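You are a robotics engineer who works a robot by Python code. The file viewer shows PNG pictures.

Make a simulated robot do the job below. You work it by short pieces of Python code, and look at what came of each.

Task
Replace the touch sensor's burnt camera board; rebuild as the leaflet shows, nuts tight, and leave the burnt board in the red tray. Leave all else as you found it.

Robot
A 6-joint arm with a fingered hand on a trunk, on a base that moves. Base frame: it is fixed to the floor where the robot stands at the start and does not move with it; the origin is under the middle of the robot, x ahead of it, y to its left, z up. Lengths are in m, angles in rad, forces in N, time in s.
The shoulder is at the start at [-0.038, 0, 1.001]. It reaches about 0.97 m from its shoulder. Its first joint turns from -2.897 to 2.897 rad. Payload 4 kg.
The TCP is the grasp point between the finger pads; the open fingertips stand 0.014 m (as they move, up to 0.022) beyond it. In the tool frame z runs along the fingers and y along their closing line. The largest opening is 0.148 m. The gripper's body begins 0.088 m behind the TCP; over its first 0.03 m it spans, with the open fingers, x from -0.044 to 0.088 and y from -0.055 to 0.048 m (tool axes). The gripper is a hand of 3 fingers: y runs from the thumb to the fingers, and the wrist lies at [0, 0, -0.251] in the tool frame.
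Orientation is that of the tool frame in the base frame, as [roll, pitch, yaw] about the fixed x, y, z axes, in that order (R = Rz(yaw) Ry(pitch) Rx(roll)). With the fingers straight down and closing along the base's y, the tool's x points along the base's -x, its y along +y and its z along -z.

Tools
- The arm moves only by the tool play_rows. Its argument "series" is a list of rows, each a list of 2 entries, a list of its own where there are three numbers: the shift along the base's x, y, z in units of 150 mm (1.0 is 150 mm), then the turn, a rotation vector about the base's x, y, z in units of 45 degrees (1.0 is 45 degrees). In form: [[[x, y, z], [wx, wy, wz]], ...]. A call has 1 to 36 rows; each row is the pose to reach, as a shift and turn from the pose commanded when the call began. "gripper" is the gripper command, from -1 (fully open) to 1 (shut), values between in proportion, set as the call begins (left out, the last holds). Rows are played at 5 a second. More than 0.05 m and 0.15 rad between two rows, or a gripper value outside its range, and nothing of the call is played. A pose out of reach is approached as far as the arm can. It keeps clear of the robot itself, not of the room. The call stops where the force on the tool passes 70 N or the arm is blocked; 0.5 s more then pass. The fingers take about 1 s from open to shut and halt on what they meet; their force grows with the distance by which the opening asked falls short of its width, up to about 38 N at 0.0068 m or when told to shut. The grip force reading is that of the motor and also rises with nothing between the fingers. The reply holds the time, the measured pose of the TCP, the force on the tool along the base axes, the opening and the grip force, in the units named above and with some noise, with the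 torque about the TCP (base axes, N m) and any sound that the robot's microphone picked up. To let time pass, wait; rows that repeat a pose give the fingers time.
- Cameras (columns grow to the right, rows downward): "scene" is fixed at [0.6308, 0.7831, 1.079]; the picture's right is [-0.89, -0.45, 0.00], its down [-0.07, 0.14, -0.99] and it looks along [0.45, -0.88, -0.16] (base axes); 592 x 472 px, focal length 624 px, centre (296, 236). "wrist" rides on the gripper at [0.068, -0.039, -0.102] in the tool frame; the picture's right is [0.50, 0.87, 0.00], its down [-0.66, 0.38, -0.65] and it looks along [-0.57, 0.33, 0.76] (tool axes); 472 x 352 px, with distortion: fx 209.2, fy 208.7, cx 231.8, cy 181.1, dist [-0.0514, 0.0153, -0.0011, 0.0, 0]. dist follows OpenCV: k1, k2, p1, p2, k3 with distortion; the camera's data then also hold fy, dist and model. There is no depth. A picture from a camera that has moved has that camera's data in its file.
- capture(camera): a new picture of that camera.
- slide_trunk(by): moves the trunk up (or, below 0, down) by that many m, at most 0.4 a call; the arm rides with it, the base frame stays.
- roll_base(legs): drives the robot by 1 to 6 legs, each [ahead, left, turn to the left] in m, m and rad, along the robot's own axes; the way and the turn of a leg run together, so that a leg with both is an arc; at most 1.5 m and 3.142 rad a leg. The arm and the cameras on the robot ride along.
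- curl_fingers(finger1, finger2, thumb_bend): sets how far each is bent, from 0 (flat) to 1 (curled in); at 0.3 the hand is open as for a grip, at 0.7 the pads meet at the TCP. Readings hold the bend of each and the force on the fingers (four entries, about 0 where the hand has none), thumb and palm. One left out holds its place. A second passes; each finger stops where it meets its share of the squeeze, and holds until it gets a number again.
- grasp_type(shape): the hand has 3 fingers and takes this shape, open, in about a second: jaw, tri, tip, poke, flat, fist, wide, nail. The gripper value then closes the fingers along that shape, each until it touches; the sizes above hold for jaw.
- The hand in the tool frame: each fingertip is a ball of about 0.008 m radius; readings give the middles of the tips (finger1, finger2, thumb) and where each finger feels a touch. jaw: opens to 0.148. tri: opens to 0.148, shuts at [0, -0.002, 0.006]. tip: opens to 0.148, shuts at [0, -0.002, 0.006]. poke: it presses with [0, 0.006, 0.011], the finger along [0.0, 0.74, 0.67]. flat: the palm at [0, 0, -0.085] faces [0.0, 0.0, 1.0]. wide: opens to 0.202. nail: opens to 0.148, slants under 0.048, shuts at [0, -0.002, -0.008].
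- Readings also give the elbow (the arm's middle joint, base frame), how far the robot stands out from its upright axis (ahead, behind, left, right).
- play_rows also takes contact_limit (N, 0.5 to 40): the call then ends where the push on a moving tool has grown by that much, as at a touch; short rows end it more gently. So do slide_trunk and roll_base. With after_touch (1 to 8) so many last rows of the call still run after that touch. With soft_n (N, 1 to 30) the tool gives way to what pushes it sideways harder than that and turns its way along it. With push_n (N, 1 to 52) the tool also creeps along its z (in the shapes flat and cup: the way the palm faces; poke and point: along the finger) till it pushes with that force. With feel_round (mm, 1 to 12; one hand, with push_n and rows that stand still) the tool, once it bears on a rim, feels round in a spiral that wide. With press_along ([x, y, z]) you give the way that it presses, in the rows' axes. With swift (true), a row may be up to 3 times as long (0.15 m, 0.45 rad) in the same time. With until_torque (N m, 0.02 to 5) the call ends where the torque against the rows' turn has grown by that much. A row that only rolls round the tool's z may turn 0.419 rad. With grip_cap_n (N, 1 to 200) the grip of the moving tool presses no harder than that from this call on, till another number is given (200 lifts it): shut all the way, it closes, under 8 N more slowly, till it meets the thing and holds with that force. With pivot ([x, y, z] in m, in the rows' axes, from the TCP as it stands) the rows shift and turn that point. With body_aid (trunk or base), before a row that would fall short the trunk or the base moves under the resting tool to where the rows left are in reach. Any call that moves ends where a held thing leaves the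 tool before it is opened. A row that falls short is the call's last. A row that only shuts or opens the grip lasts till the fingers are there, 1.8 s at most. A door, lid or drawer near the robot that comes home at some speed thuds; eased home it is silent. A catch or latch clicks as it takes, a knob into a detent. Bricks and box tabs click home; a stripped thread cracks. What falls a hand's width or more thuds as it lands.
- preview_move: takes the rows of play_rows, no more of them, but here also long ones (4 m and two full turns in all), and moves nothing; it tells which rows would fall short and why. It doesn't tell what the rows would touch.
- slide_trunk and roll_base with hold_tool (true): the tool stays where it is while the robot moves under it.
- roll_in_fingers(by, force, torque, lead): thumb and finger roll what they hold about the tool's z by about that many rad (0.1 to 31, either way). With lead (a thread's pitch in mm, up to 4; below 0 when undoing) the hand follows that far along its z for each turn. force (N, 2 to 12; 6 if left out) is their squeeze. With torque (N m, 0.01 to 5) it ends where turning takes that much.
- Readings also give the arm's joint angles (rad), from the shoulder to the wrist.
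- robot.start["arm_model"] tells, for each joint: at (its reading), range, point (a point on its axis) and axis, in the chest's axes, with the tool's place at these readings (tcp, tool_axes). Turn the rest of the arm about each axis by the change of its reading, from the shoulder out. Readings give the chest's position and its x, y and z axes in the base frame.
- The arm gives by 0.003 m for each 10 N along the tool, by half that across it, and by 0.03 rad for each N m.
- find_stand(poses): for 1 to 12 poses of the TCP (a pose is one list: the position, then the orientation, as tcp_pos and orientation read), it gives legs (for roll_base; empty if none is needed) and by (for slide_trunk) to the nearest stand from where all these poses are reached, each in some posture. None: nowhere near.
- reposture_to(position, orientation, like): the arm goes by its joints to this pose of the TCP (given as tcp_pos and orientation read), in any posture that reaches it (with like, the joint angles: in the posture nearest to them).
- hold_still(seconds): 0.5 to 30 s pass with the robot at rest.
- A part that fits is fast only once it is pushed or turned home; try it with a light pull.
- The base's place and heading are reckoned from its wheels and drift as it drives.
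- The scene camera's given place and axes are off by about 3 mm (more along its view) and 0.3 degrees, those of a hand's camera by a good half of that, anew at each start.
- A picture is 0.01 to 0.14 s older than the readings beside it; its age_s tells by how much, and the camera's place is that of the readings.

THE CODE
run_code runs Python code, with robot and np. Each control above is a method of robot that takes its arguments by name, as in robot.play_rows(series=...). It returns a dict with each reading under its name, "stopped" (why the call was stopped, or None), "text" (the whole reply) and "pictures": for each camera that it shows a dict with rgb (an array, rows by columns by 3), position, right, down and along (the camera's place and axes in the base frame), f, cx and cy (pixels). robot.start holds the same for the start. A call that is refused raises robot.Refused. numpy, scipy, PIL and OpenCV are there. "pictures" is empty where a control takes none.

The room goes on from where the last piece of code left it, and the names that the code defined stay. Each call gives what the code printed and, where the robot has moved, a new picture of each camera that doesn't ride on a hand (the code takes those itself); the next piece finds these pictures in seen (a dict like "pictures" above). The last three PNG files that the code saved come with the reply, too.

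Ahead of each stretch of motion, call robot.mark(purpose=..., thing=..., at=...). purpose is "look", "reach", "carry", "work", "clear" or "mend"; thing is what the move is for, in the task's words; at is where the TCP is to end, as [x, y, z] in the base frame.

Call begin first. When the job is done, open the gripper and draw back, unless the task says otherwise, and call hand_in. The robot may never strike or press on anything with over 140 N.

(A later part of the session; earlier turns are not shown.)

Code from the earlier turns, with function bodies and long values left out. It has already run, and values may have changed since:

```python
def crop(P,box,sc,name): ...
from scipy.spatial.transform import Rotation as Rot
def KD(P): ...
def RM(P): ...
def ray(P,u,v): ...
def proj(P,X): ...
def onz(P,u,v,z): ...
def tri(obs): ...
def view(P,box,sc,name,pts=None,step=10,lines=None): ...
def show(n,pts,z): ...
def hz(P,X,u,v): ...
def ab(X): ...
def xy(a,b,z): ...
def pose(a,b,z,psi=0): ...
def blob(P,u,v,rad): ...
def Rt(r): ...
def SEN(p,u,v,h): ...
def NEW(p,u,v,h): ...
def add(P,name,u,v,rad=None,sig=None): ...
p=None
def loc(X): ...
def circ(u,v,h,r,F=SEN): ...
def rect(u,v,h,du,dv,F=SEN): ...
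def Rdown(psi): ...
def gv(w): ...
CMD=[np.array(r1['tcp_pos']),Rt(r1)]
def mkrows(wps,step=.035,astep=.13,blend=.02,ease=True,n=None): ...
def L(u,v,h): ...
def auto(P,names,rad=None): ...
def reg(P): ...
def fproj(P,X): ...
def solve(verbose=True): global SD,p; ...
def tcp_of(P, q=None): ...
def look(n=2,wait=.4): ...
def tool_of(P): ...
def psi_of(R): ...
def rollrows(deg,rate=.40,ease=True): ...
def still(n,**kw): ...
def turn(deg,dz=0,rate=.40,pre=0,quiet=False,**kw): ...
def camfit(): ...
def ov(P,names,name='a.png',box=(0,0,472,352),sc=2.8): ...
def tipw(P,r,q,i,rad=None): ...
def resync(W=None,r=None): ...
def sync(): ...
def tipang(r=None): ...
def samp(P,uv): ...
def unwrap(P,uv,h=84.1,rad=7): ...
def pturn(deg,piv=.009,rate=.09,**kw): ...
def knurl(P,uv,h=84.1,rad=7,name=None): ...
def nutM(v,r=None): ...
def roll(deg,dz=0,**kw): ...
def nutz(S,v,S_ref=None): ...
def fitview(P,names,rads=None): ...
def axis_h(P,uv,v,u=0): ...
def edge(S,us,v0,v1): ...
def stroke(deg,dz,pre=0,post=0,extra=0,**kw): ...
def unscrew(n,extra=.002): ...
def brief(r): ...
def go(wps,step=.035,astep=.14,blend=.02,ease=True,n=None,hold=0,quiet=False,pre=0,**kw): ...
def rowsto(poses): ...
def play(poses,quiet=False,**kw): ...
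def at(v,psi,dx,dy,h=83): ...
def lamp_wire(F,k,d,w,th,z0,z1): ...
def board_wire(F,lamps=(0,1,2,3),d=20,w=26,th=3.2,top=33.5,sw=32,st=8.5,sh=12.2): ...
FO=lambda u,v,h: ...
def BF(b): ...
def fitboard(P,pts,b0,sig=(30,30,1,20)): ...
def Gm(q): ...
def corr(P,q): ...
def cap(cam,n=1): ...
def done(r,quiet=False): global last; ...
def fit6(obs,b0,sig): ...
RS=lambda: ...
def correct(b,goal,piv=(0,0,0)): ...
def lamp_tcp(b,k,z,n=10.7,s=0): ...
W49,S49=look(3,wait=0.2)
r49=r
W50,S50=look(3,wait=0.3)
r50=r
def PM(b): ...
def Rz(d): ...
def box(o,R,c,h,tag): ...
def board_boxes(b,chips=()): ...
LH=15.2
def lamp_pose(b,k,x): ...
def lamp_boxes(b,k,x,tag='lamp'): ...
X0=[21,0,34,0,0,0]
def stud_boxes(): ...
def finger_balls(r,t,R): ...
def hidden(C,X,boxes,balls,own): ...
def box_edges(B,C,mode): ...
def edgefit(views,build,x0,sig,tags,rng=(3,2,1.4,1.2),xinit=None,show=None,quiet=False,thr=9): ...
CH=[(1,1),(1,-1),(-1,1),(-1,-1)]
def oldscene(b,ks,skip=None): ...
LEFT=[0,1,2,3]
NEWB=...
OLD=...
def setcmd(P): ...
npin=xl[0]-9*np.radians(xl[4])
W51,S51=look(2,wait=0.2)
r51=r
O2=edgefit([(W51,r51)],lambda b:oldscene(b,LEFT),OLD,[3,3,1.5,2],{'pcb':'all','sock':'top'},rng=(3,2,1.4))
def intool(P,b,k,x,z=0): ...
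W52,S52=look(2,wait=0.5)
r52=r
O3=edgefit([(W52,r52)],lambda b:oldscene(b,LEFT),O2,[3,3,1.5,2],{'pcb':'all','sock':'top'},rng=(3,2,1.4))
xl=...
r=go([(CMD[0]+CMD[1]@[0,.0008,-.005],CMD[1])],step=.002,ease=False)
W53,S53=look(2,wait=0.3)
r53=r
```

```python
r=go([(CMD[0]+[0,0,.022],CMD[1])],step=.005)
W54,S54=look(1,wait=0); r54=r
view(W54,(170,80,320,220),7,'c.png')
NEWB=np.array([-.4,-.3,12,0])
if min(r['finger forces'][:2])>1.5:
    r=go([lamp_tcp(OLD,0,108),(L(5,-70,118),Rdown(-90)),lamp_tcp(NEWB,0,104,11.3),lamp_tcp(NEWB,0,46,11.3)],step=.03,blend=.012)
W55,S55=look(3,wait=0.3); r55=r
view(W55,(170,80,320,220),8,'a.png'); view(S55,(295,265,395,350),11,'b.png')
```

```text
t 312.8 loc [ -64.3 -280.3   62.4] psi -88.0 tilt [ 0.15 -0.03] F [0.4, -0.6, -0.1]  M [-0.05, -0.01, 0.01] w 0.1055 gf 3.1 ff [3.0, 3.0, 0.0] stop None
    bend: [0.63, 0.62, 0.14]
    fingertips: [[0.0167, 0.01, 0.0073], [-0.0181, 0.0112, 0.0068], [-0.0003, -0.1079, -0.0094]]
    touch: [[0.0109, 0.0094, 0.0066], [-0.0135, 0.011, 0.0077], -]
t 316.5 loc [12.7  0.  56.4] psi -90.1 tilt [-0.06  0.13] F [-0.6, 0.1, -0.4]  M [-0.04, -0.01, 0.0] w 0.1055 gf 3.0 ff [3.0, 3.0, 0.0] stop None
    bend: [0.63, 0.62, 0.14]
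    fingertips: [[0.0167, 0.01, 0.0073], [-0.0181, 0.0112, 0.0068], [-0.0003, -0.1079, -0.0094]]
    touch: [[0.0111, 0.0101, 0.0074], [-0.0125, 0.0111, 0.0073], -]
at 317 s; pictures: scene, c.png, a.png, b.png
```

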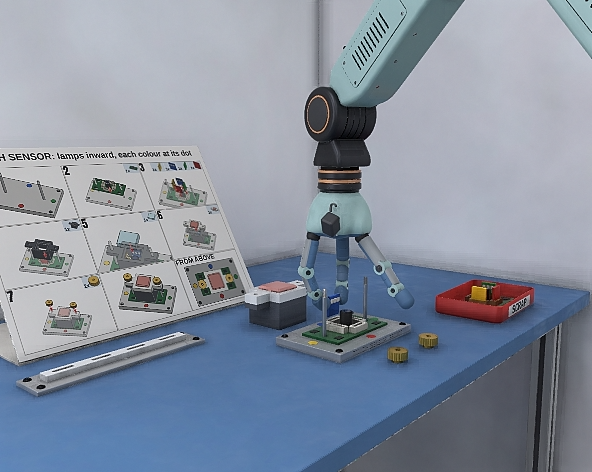

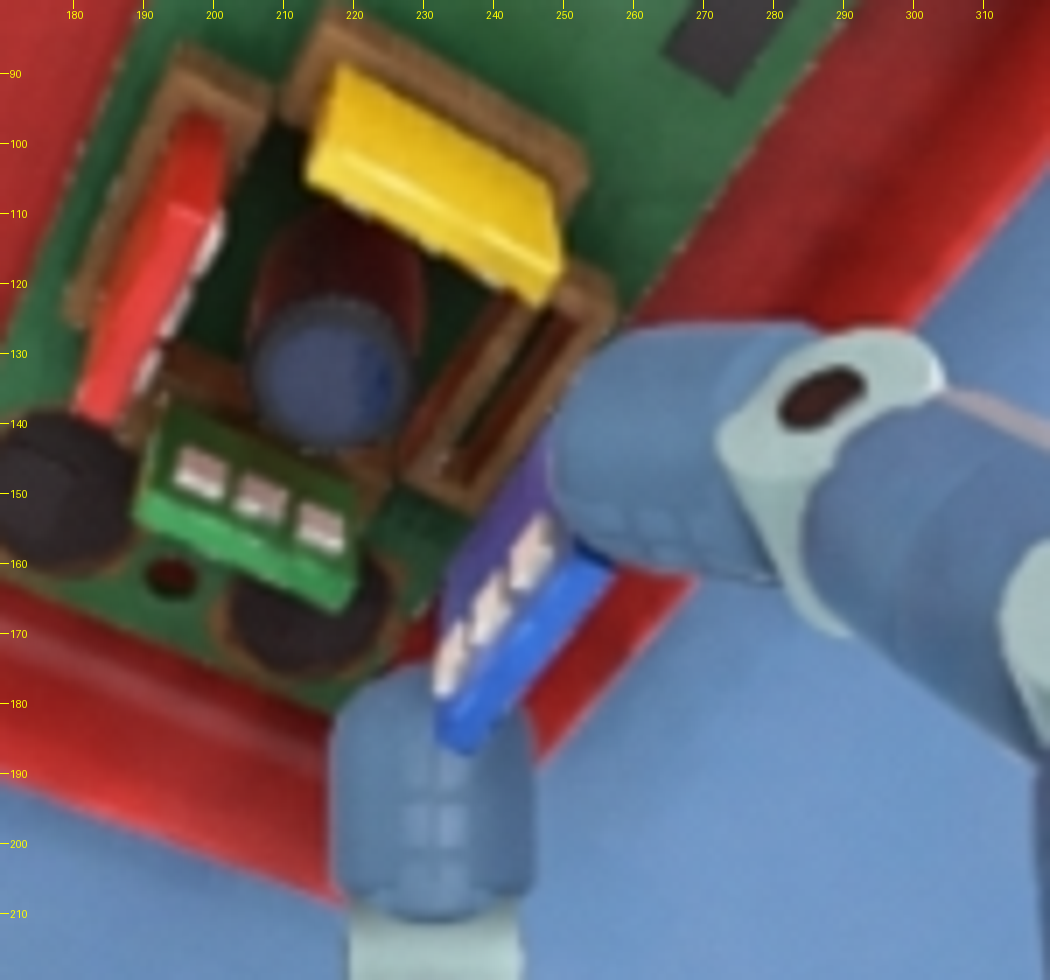

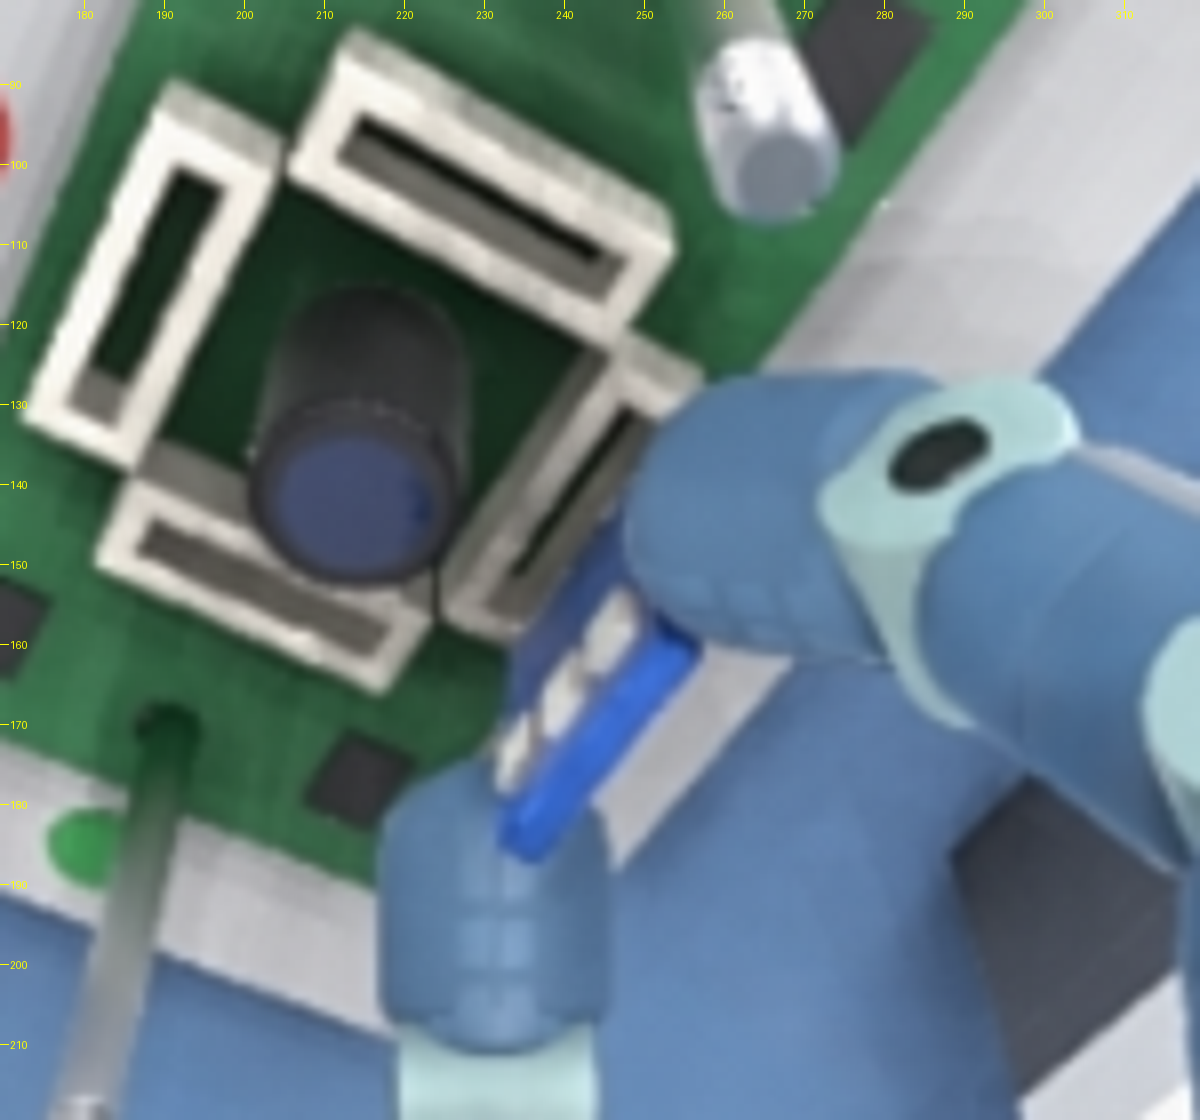

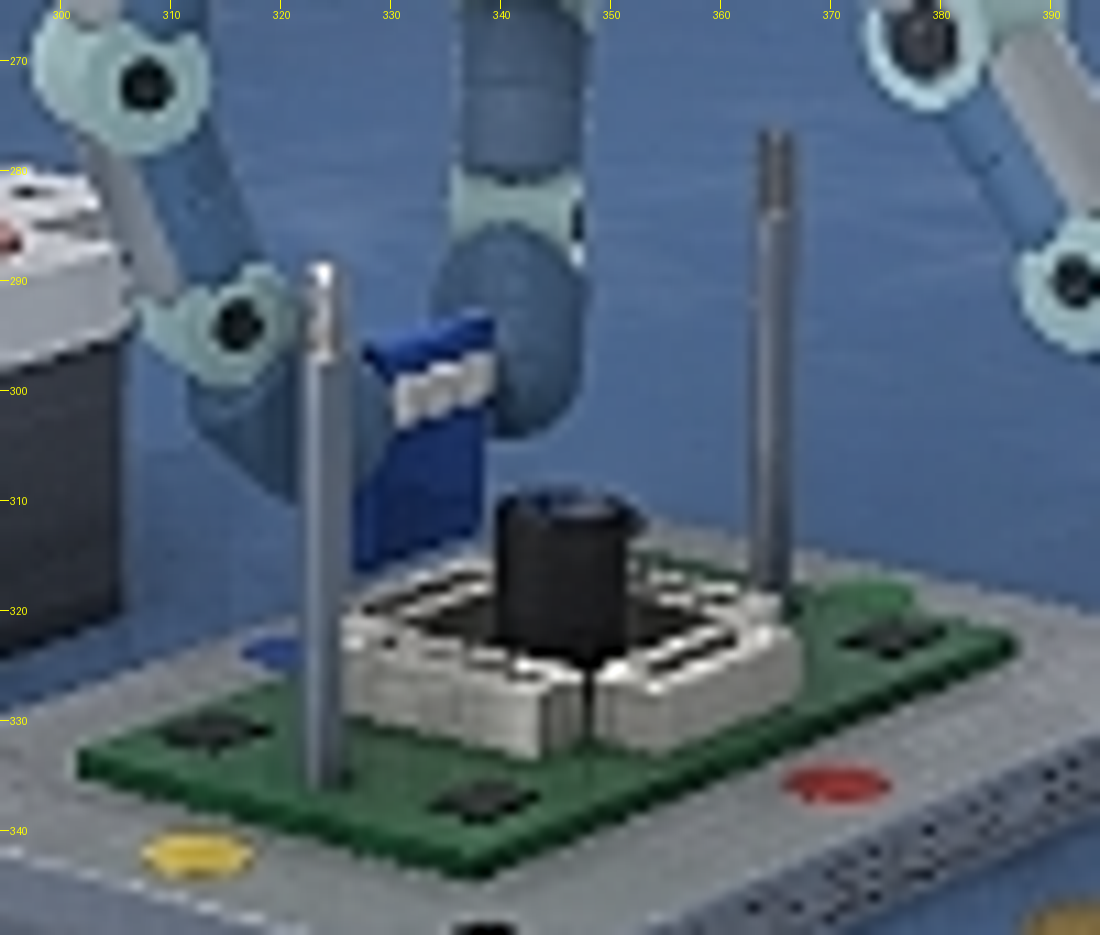

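```python
import inspect
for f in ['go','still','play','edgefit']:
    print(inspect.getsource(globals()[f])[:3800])
view(W55,(0,0,472,352),2,'a.png',step=0)
view(S55,(0,0,592,472),1.6,'b.png',step=0)
```

```text
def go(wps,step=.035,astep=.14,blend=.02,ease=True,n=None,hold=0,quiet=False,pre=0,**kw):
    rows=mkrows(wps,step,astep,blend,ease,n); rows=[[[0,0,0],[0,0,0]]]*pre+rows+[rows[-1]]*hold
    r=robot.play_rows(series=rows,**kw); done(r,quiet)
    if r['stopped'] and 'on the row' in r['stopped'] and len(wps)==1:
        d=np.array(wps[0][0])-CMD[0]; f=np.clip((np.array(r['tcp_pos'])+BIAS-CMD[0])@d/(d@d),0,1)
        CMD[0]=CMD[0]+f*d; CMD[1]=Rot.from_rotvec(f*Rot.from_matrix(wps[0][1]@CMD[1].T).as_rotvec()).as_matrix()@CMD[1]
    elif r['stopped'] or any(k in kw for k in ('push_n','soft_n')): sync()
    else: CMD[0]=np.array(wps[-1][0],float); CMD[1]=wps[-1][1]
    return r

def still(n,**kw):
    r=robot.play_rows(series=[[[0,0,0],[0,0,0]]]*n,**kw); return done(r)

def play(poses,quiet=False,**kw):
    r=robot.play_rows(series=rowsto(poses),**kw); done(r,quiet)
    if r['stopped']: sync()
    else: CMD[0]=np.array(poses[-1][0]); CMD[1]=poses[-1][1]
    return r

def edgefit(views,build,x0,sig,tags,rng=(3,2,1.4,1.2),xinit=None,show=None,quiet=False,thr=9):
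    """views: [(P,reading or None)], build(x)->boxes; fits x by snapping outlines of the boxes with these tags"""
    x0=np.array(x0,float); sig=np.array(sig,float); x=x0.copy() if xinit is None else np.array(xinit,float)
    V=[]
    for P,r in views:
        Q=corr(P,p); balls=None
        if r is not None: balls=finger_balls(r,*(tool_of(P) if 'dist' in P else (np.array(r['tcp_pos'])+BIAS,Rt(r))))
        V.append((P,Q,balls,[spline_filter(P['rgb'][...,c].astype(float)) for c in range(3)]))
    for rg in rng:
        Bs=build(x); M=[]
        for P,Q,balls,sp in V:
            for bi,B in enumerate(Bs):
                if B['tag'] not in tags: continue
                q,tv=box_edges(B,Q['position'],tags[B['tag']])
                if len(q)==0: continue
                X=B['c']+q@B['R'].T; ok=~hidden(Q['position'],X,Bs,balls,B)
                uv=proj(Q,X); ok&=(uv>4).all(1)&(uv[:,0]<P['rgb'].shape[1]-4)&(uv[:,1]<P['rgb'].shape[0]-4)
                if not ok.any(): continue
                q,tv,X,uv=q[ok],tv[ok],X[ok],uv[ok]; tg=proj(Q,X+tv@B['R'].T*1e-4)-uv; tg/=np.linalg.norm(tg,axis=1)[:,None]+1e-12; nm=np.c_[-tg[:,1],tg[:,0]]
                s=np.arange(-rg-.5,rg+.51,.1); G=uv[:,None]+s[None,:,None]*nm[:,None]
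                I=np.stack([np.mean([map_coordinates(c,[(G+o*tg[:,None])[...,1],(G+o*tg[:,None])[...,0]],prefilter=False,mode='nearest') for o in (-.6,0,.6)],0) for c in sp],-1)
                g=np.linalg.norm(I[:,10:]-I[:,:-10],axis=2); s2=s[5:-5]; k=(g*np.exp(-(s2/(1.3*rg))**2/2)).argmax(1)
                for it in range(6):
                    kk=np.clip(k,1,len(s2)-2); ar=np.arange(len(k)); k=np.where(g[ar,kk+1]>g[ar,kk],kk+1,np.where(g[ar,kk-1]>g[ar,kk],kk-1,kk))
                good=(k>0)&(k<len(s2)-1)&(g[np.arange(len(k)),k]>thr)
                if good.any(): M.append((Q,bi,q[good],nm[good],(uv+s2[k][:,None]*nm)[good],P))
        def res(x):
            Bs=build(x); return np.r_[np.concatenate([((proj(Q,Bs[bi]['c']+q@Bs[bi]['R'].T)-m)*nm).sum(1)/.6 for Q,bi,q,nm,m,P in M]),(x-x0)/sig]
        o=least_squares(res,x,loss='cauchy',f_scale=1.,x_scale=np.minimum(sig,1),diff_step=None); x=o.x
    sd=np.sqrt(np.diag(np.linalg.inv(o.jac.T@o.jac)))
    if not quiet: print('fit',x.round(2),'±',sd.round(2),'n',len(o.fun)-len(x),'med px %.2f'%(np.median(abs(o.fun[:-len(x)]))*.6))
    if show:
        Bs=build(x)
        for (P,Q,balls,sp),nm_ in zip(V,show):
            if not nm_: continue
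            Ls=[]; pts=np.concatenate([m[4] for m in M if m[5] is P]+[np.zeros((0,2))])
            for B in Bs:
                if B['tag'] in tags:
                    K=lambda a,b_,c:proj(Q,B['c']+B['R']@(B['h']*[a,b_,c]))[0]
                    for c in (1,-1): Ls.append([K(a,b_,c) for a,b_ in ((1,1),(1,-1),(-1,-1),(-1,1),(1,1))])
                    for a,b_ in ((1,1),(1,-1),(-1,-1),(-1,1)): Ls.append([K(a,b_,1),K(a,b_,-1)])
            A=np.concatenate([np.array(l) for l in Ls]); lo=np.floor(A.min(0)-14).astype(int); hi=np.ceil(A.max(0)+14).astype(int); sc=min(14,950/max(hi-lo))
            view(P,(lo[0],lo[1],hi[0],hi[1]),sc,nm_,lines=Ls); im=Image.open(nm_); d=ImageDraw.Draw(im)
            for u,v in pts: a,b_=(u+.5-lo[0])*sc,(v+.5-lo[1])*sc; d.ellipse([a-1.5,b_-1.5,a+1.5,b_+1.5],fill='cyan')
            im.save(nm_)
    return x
at 317 s; pictures: a.png, b.png
```

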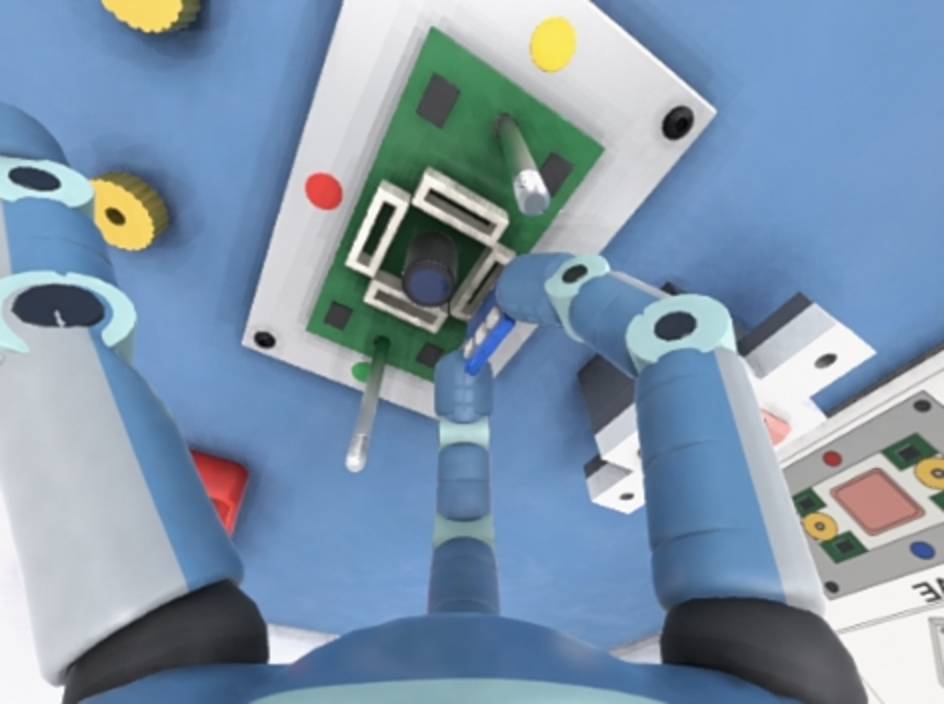

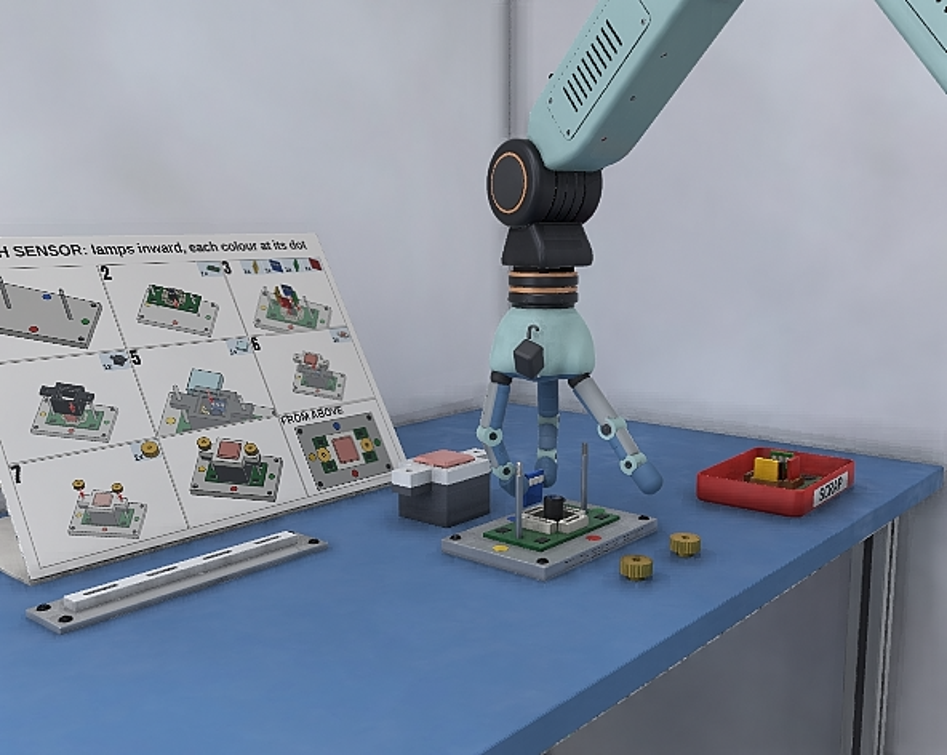

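```python
print(LH)
try:
    t,R=fitview(W55,['red','yel','sNL','sNR','sFL'])
except Exception as e: print('E',e)
print(loc(CMD[0]).round(1),psi_of(CMD[1]), loc(np.array(r55['tcp_pos'])).round(1))
view(W55,(200,105,290,200),10,'a.png')
view(S55,(300,275,380,345),12,'b.png')
for k in ('NEWB',): print(k,globals()[k])
```

```text
15.2
numpy/_core/fromnumeric.py:3860: RuntimeWarning: Mean of empty slice.
  return _methods._mean(a, axis=axis, dtype=dtype,
numpy/_core/_methods.py:136: RuntimeWarning: invalid value encountered in divide
  ret = um.true_divide(
E Residuals are not finite in the initial point.
[10.9 -0.3 58. ] -90.0 [10.8 -0.1 56. ]
NEWB [-0.4 -0.3 12.   0. ]
at 317 s; pictures: a.png, b.png
```

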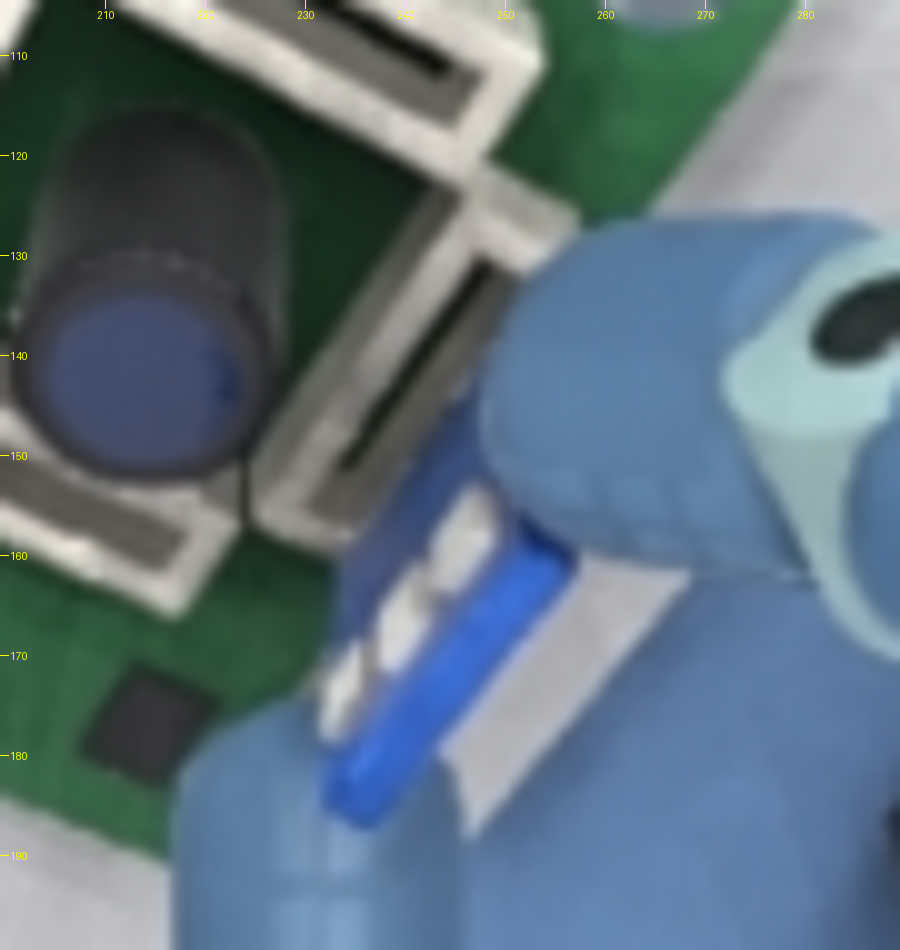

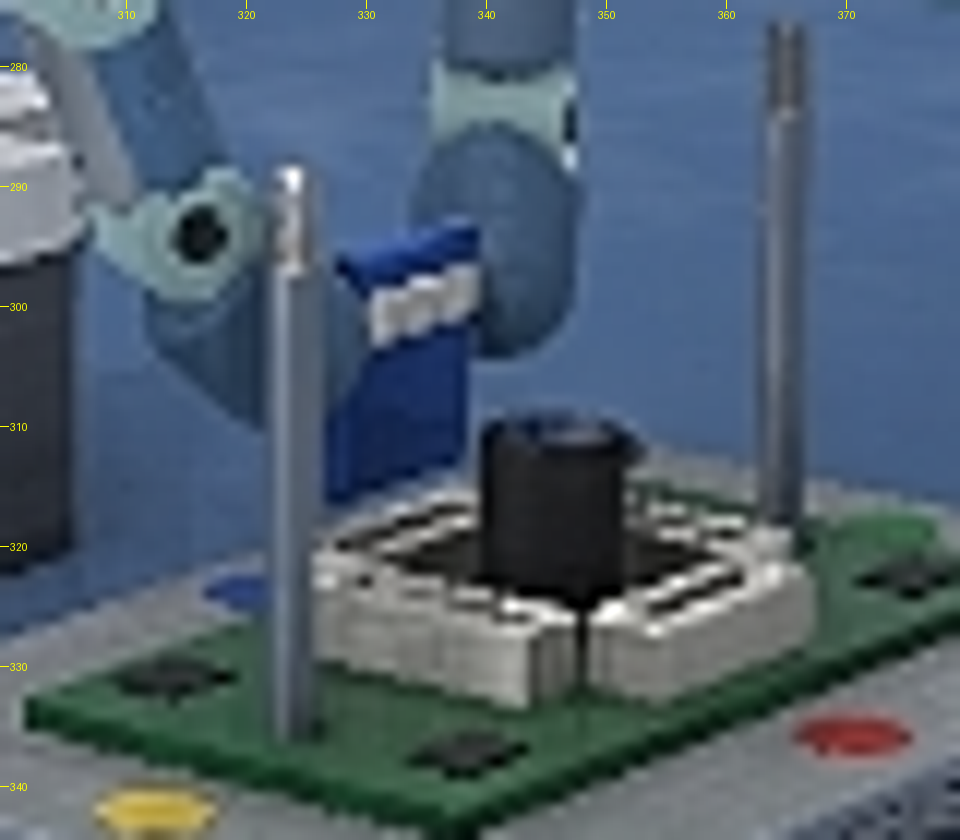

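```python
t,R=fitview(W55,['red','yel','sNR','sFL'])
CH=[(1,1),(1,-1),(-1,1),(-1,-1)]
bW=edgefit([(W55,r55)],lambda x:board_boxes(list(x),CH)+stud_boxes()+lamp_boxes(NEWB,0,[21,0,47,0,-4,0],'other'),list(NEWB),[2,2,.05,2],{'pcb':'top','sock':'all','slot':'all','chip':'all'},show=['a.png'])
bS=edgefit([(S55,r55)],lambda x:board_boxes(list(x),CH)+stud_boxes()+lamp_boxes(NEWB,0,[21,0,47,0,-4,0],'other'),list(NEWB),[2,.3,1,.3],{'pcb':'all','sock':'all'},show=['b.png'])
```

```text
view [12.4  0.2 56.6] psi -90.1 d [-0.82 -0.88 -0.91  0.01 -0.   -0.06] res [-0.1 -0.  -0.1  0.1 -0.1 -0.7  0.1  0.2]
fit [-0.76  0.08 12.87  0.03] ± [0.03 0.08 0.13 0.06] n 641 med px 0.39
fit [-1.06 -0.25 12.24 -0.03] ± [0.28 0.31 0.14 0.19] n 384 med px 0.20
at 317 s; pictures: a.png, b.png
```

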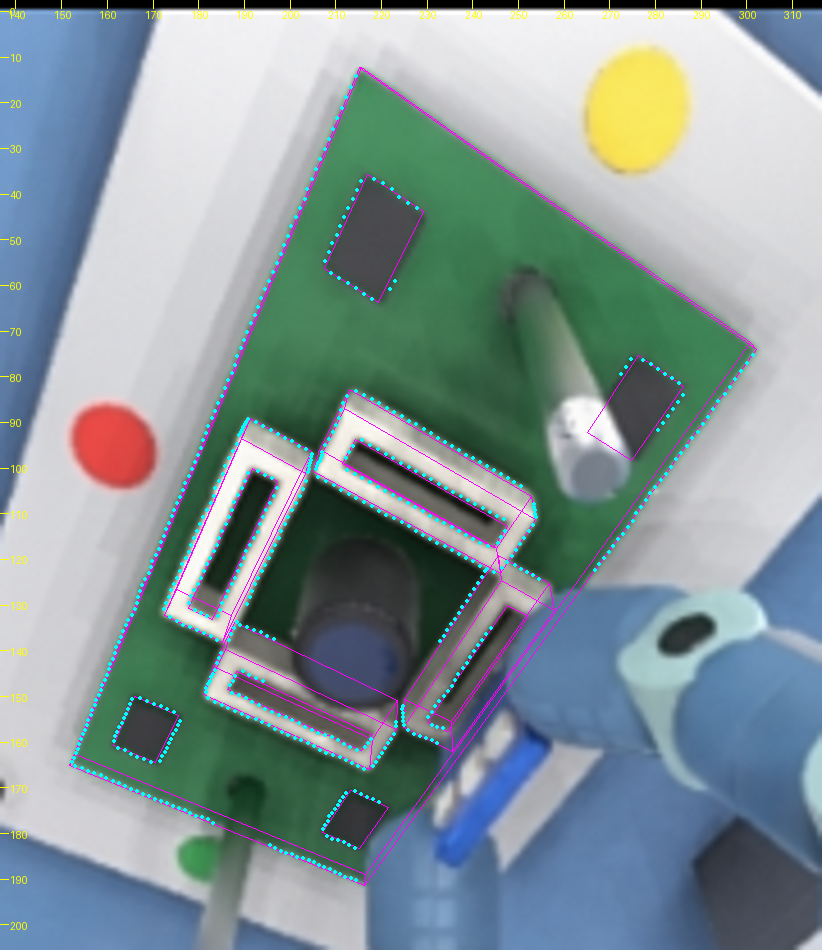

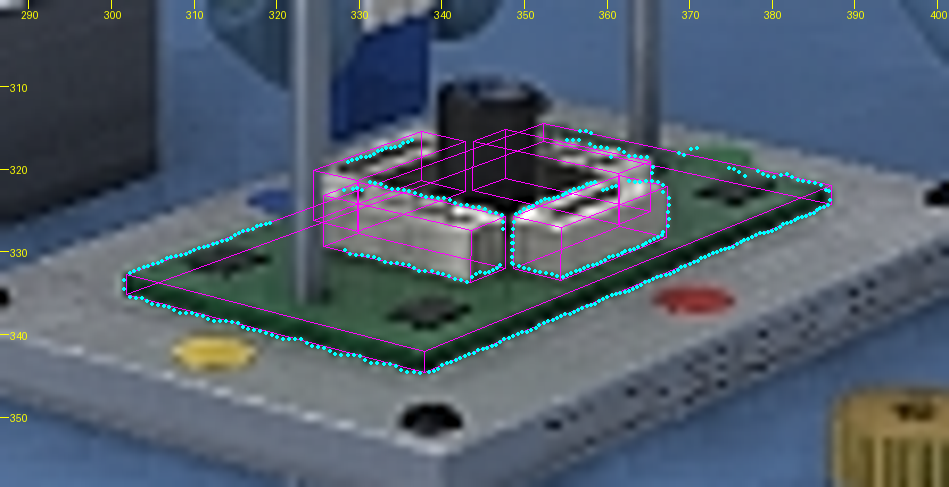

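```python
NB=[-0.8,0.,12.3,0.]
def lampfit(W,S,r,k,x0,others=(),b=None,sig=(3,3,3,4,6,4),show=('a.png','b.png'),rng=(3,2,1.4,1.2)):
    b=NB if b is None else b
    V=[(W,r)]+([(S,r)] if S is not None else [])
    x=edgefit(V,lambda x:lamp_boxes(b,k,x)+board_boxes(b)+stud_boxes()+sum([lamp_boxes(b,j,X0,'other') for j in others],[]),x0,sig,{'lamp':'all'},show=list(show),rng=rng)
    o,R=lamp_pose(b,k,x); ob,Rb=PM(b); Rk=Rb@Rz(90*k)
    for s in (-12,0,12): print(' bottom at s=%d:'%s,(Rk.T@(o+R@[0,s/1000,-2*LH/1000]-ob)*1000).round(1))
    return x
xb=lampfit(W55,S55,r55,0,[21.5,0,47.5,0,-4,0])
intool(W55,NB,0,xb)
```

```text
fit [22.01 -1.   47.25  0.1  -4.13 -0.66] ± [0.18 0.89 0.3  1.12 0.44 1.58] n 69 med px 0.12
 bottom at s=-12: [ 24.2 -13.3  17.1]
 bottom at s=0: [24.2 -1.3 16.9]
 bottom at s=12: [24.2 10.7 16.8]
lamp point in tool [-1.2  8.8 -2.9] normal [ 0.003  0.997 -0.074] up [ 0.013 -0.074 -0.997]
at 317 s; pictures: a.png, b.png
```

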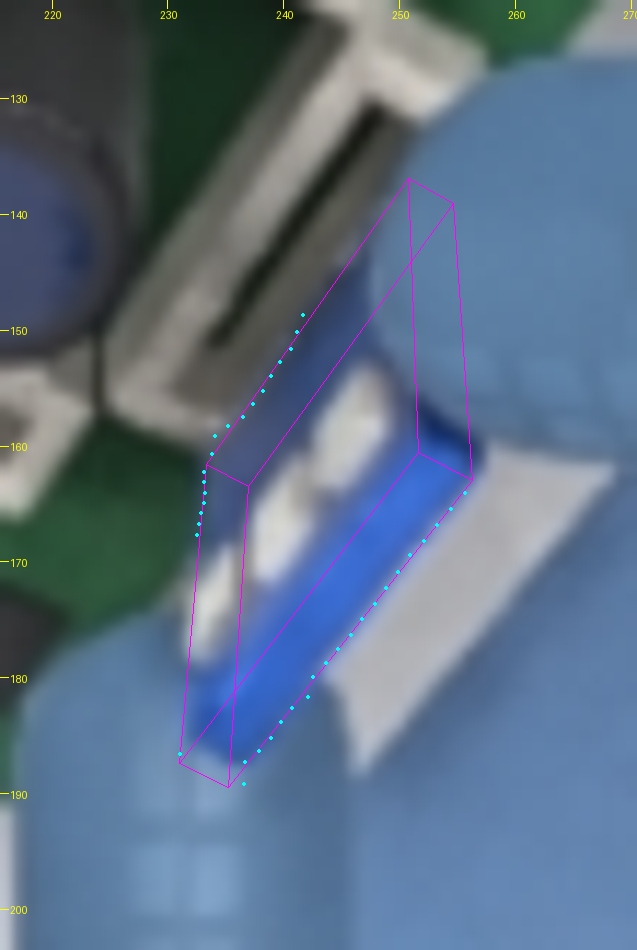

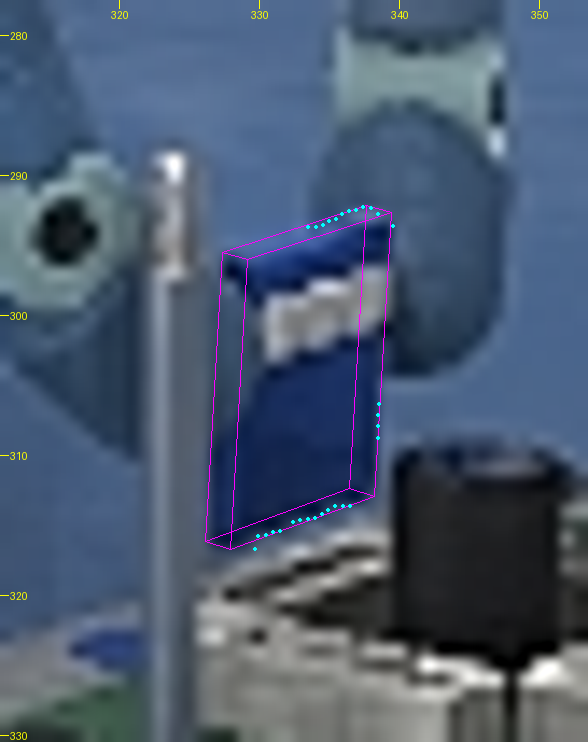

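```python
def lampmove(k,x,g,b=None):
    b=NB if b is None else b
    o,R=lamp_pose(b,k,x); og,Rg=lamp_pose(b,k,g); dR=Rg@R.T
    return og+dR@(CMD[0]-o),dR@CMD[1]
setcmd(W55)
xb2=xb.copy(); xb2[1]=-.6; xb2[3]=0; xb2[5]=0
tgt=lampmove(0,xb2,[21,0,44.8,0,-.5,0]); print(loc(tgt[0]).round(1))
robot.mark(purpose='carry',thing='blue lamp board',at=[float(a) for a in lamp_tcp(NB,0,31)[0]])
r56=go([tgt],n=3,contact_limit=2.0)
W56,S56=look()
t,R=fitview(W56,['red','yel','sNR','sFL'])
bW=edgefit([(W56,r56)],lambda x:board_boxes(list(x),CH)+stud_boxes()+lamp_boxes(NEWB,0,[21,0,45,0,0,0],'other'),list(NB),[2,2,.05,2],{'pcb':'top','sock':'all','slot':'all','chip':'all'})
xb=lampfit(W56,S56,r56,0,[21,0,45,0,-.5,0])
view(W56,(200,105,290,200),10,'c.png')
```

```text
[11.2  0.8 54.8]
t 317.5 loc [11.4  0.3 55.5] psi -90.2 tilt [-3.45  0.76] F [-0.4, -0.2, 0.4]  M [0.03, -0.04, 0.01] w 0.1055 gf 2.9 ff [3.0, 3.0, 0.1] stop None
    bend: [0.63, 0.62, 0.14]
    fingertips: [[0.0167, 0.01, 0.0073], [-0.0181, 0.0112, 0.0068], [-0.0003, -0.1079, -0.0094]]
    touch: [[0.0112, 0.0099, 0.0068], [-0.0128, 0.0111, 0.0071], -]
view [11.6  0.3 54.9] psi -90.2 d [ 0.94 -0.68 -0.25  0.01 -0.03 -0.01] res [-0.1  0.1 -0.1  0.1  0.1 -0.4  0.2  0.1]
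fit [-0.82  0.01 12.65 -0.05] ± [0.03 0.08 0.14 0.06] n 634 med px 0.40
fit [22.96 -1.25 41.37 -0.04  1.53 -3.1 ] ± [0.27 2.13 0.62 2.33 4.04 5.06] n 32 med px 0.16
 bottom at s=-12: [ 22.2 -14.9  11.7]
 bottom at s=0: [22.1 -2.9 11. ]
 bottom at s=12: [22.1  9.1 10.4]
at 318 s; pictures: scene, a.png, b.png, c.png
```

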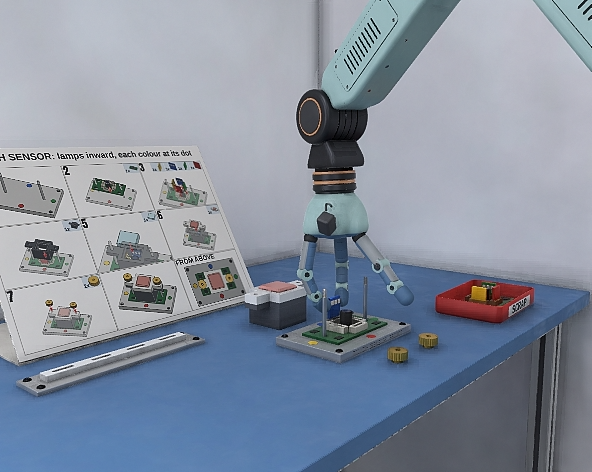

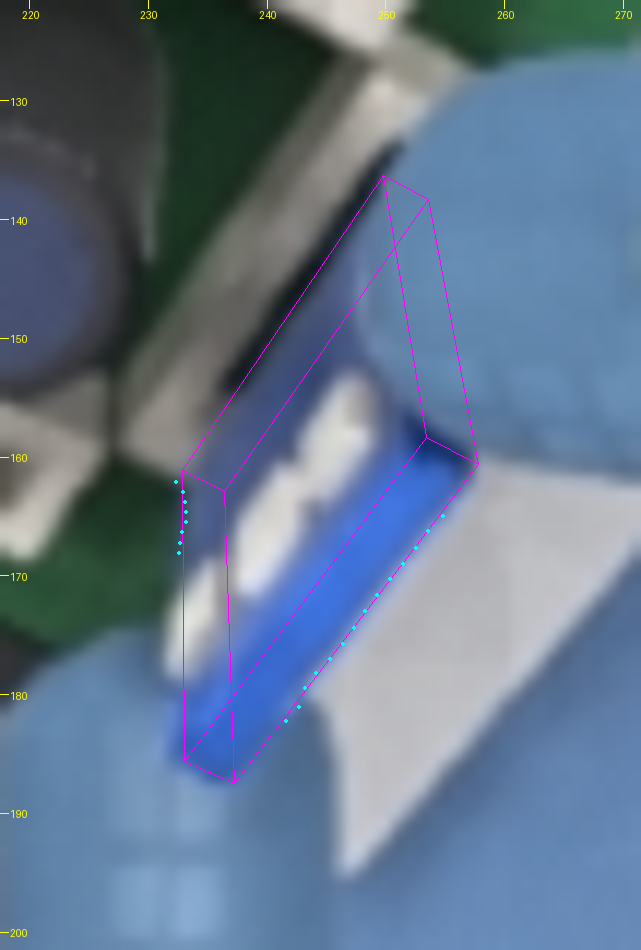

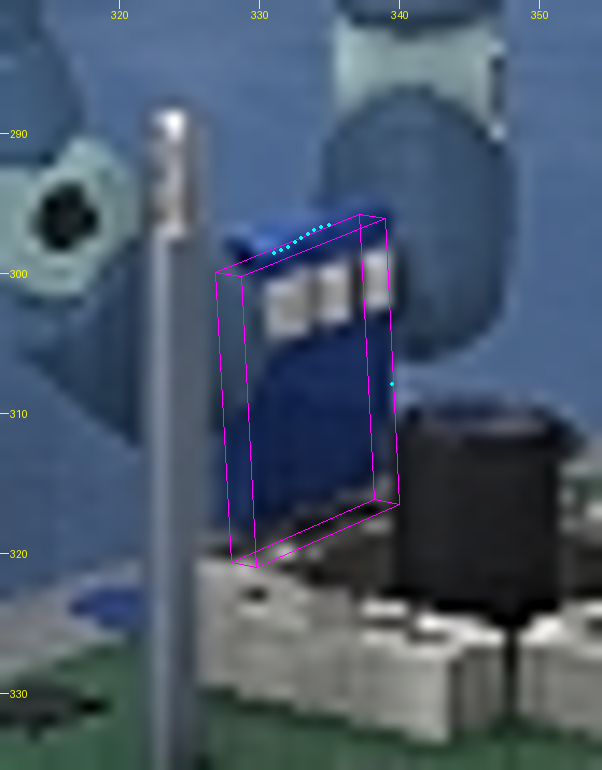

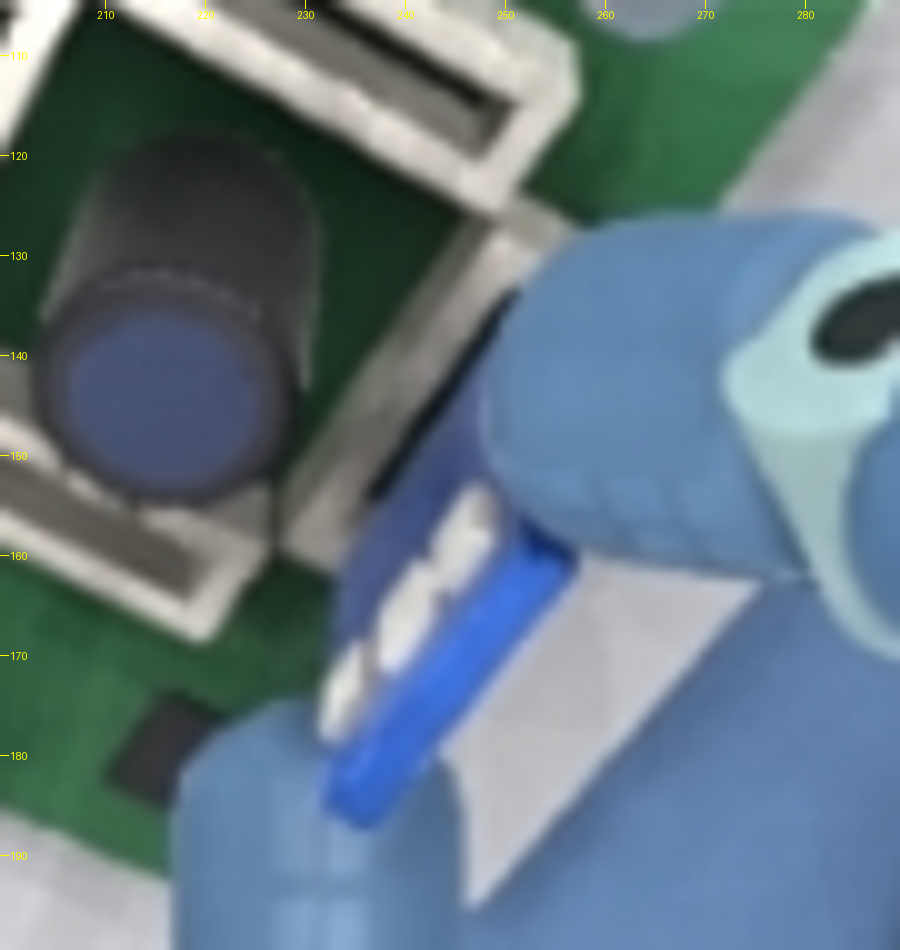

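```python
def fromtool(P,k,ot,A,b=None):
    b=NB if b is None else b
    t,R=tool_of(P) if isinstance(P,dict) else P; o=t+R@ot; Rl=R@A; ob,Rb=PM(b); Rk=Rb@Rz(90*k)
    e=Rot.from_matrix(Rk.T@Rl).as_euler('xyz',degrees=True); x=np.r_[Rk.T@(o-ob)*1000,e[2],e[1],e[0]]
    print('lamp',x.round(2),'foot',(Rk.T@(o+Rl@[0,0,-2*LH/1000]-ob)*1000).round(2)); return x
ot,A=intool(W55,NB,0,xb2)
x56=fromtool(W56,0,ot,A)
def drawlamp(P,k,x,bx,sc,name,b=None):
    b=NB if b is None else b
    Q=corr(P,p); Ls=[]
    Bs=[lamp_boxes(b,k,x)[0]]+[B for B in board_boxes(b) if B['tag']=='slot'][k:k+1]
    for B in Bs:
        K=lambda a,b_,c:proj(Q,B['c']+B['R']@(B['h']*[a,b_,c]))[0]
        for c in (1,-1): Ls.append([K(a,b_,c) for a,b_ in ((1,1),(1,-1),(-1,-1),(-1,1),(1,1))])
        for a,b_ in ((1,1),(1,-1),(-1,-1),(-1,1)): Ls.append([K(a,b_,1),K(a,b_,-1)])
    view(P,bx,sc,name,lines=Ls)
drawlamp(W56,0,x56,(215,115,275,195),12,'a.png')
drawlamp(S56,0,x56,(315,285,355,335),18,'b.png')
```

```text
lamp point in tool [-0.8  8.8 -2.9] normal [ 0.001  0.997 -0.074] up [ 0.002 -0.074 -0.997]
lamp [21.37 -0.51 45.03 -0.08 -0.77 -0.04] foot [21.78 -0.54 14.63]
at 318 s; pictures: a.png, b.png
```

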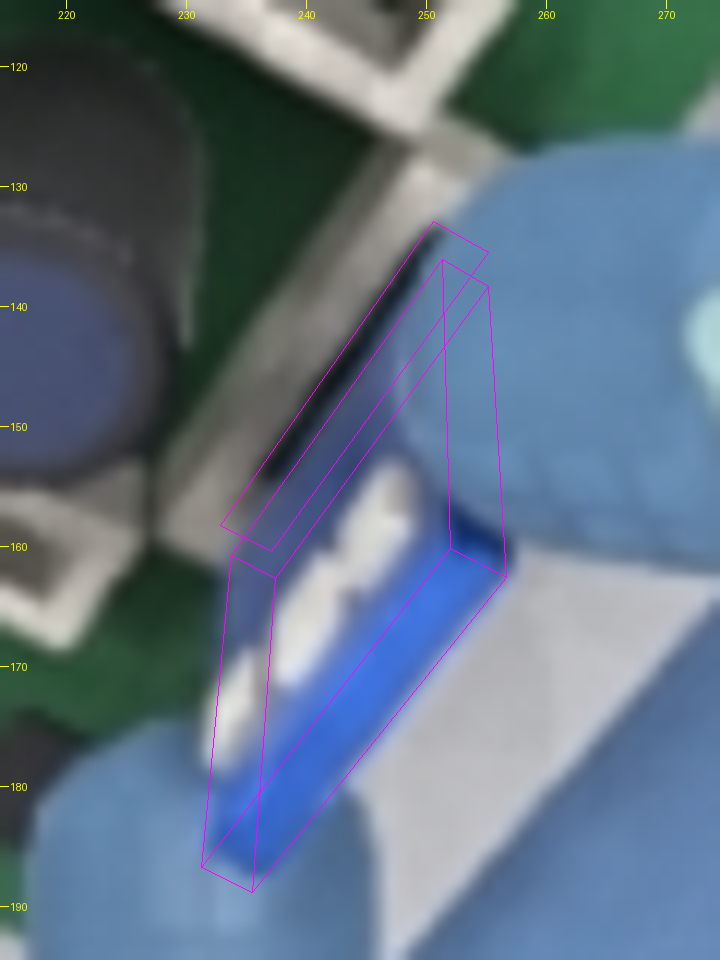

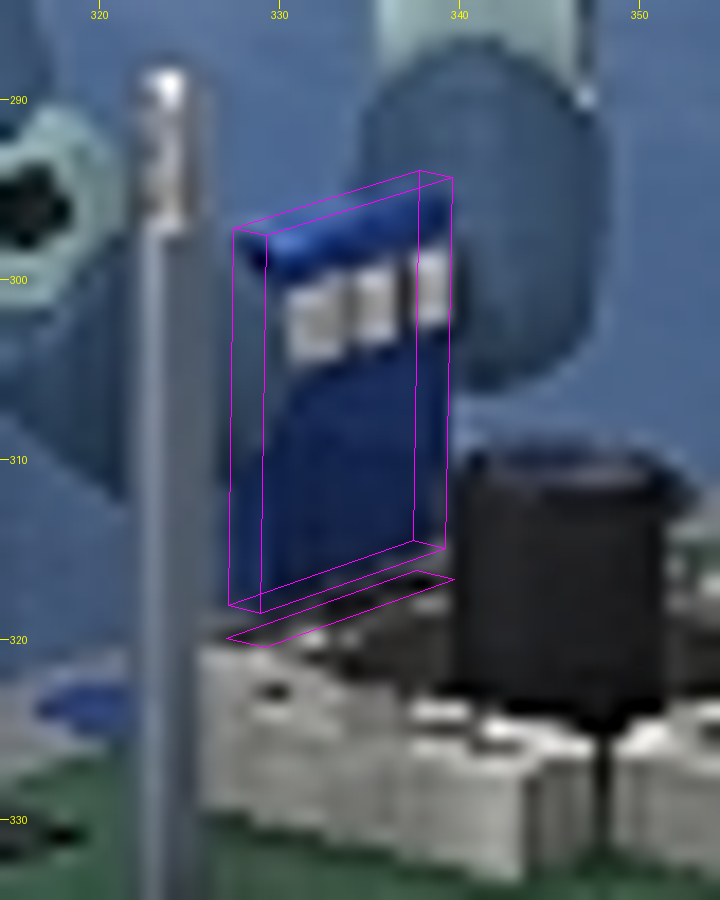

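```python
def kdir(k,n,s,z,b=None):
    b=NB if b is None else b
    return PM(b)[1]@Rz(90*k)@np.array([n,s,z])/1000
def insert(k,dn,ds,depths,lim=1.5,**kw):
    P0,R0=CMD[0].copy(),CMD[1]
    return play([(P0+kdir(k,dn,ds,-d),R0) for d in depths],contact_limit=lim,**kw)
robot.mark(purpose='work',thing='blue lamp board',at=[float(a) for a in CMD[0]+kdir(0,-.7,.6,-11)])
r57=insert(0,-.7,.6,[.3,1,1.8,2.6,3.5,4.7,6,7.5,9,10,10.8,11.5])
print(r57['text'])
W57,S57=look()
t,R=fitview(W57,['red','yel','sNR','sFL'])
x57=fromtool(W57,0,ot,A)
drawlamp(W57,0,x57,(215,115,275,195),12,'a.png')
drawlamp(S57,0,x57,(315,285,355,335),18,'b.png')
```

```text
t 319.3 loc [12.3  2.  51.6] psi -90.2 tilt [-3.45  0.76] F [0.0, -0.6, 1.0]  M [-0.05, 0.02, 0.0] w 0.1053 gf 3.3 ff [3.2, 3.3, 0.1] stop stopped in row 6: the force on the tool changed by as much as was asked; the commanded pose now lies on the row's line, as far along as the tool got
    bend: [0.63, 0.62, 0.14]
    fingertips: [[0.0167, 0.01, 0.0073], [-0.0181, 0.0112, 0.0068], [-0.0003, -0.1079, -0.0094]]
    touch: [[0.0111, 0.01, 0.0072], [-0.0132, 0.0109, 0.007], -]
t: 319.3
tcp_pos: [0.9739, -0.0011, 0.8522]
orientation: [-3.08, 0.002, 1.321]
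contact_force: [0.0, -0.6, 1.0]
moment: [-0.05, 0.02, 0.0]
gripper_width: 0.1053
gripper_force: 3.3
shape: fingers
bend: [0.63, 0.62, 0.14]
finger forces: [3.2, 3.3, 0.0, 0.1, 0.1, 0.1]
fingertips: [[0.0167, 0.01, 0.0073], [-0.0181, 0.0112, 0.0068], [-0.0003, -0.1079, -0.0094]]
touch: [[0.0111, 0.01, 0.0072], [-0.0132, 0.0109, 0.007], -]
joint angles: [0.422, 0.37, 0.0, 1.733, 0.087, 0.92, -0.232]
elbow: [0.7317, 0.1284, 1.3]
joints allow a turn about the tool's z of: [3.142, -2.793]
trunk travel left (down, up): [-0.15, 0.167]
robot x, y, heading: [0.5525, 0.1976, -0.013]
stands out: [0.495, 0.316, 0.329, 0.26]
chest position: [0.4858, 0.1986, 1.0074]
chest axes: [[0.9806, -0.0084, -0.1961], [0.0086, 1.0, 0.0], [0.1961, -0.0017, 0.9806]]
stopped in row 6: the force on the tool changed by as much as was asked; the commanded pose now lies on the row's line, as far along as the tool got
view [10.9  1.6 51.4] psi -90.2 d [ 0.66 -0.75 -0.23  0.01 -0.03 -0.02] res [-0.1  0.2 -0.   0.   0.1 -0.4  0.1  0.1]
lamp [20.65  0.79 41.47 -0.09 -0.83 -0.02] foot [21.09  0.78 11.08]
at 319 s; pictures: scene, a.png, b.png
```

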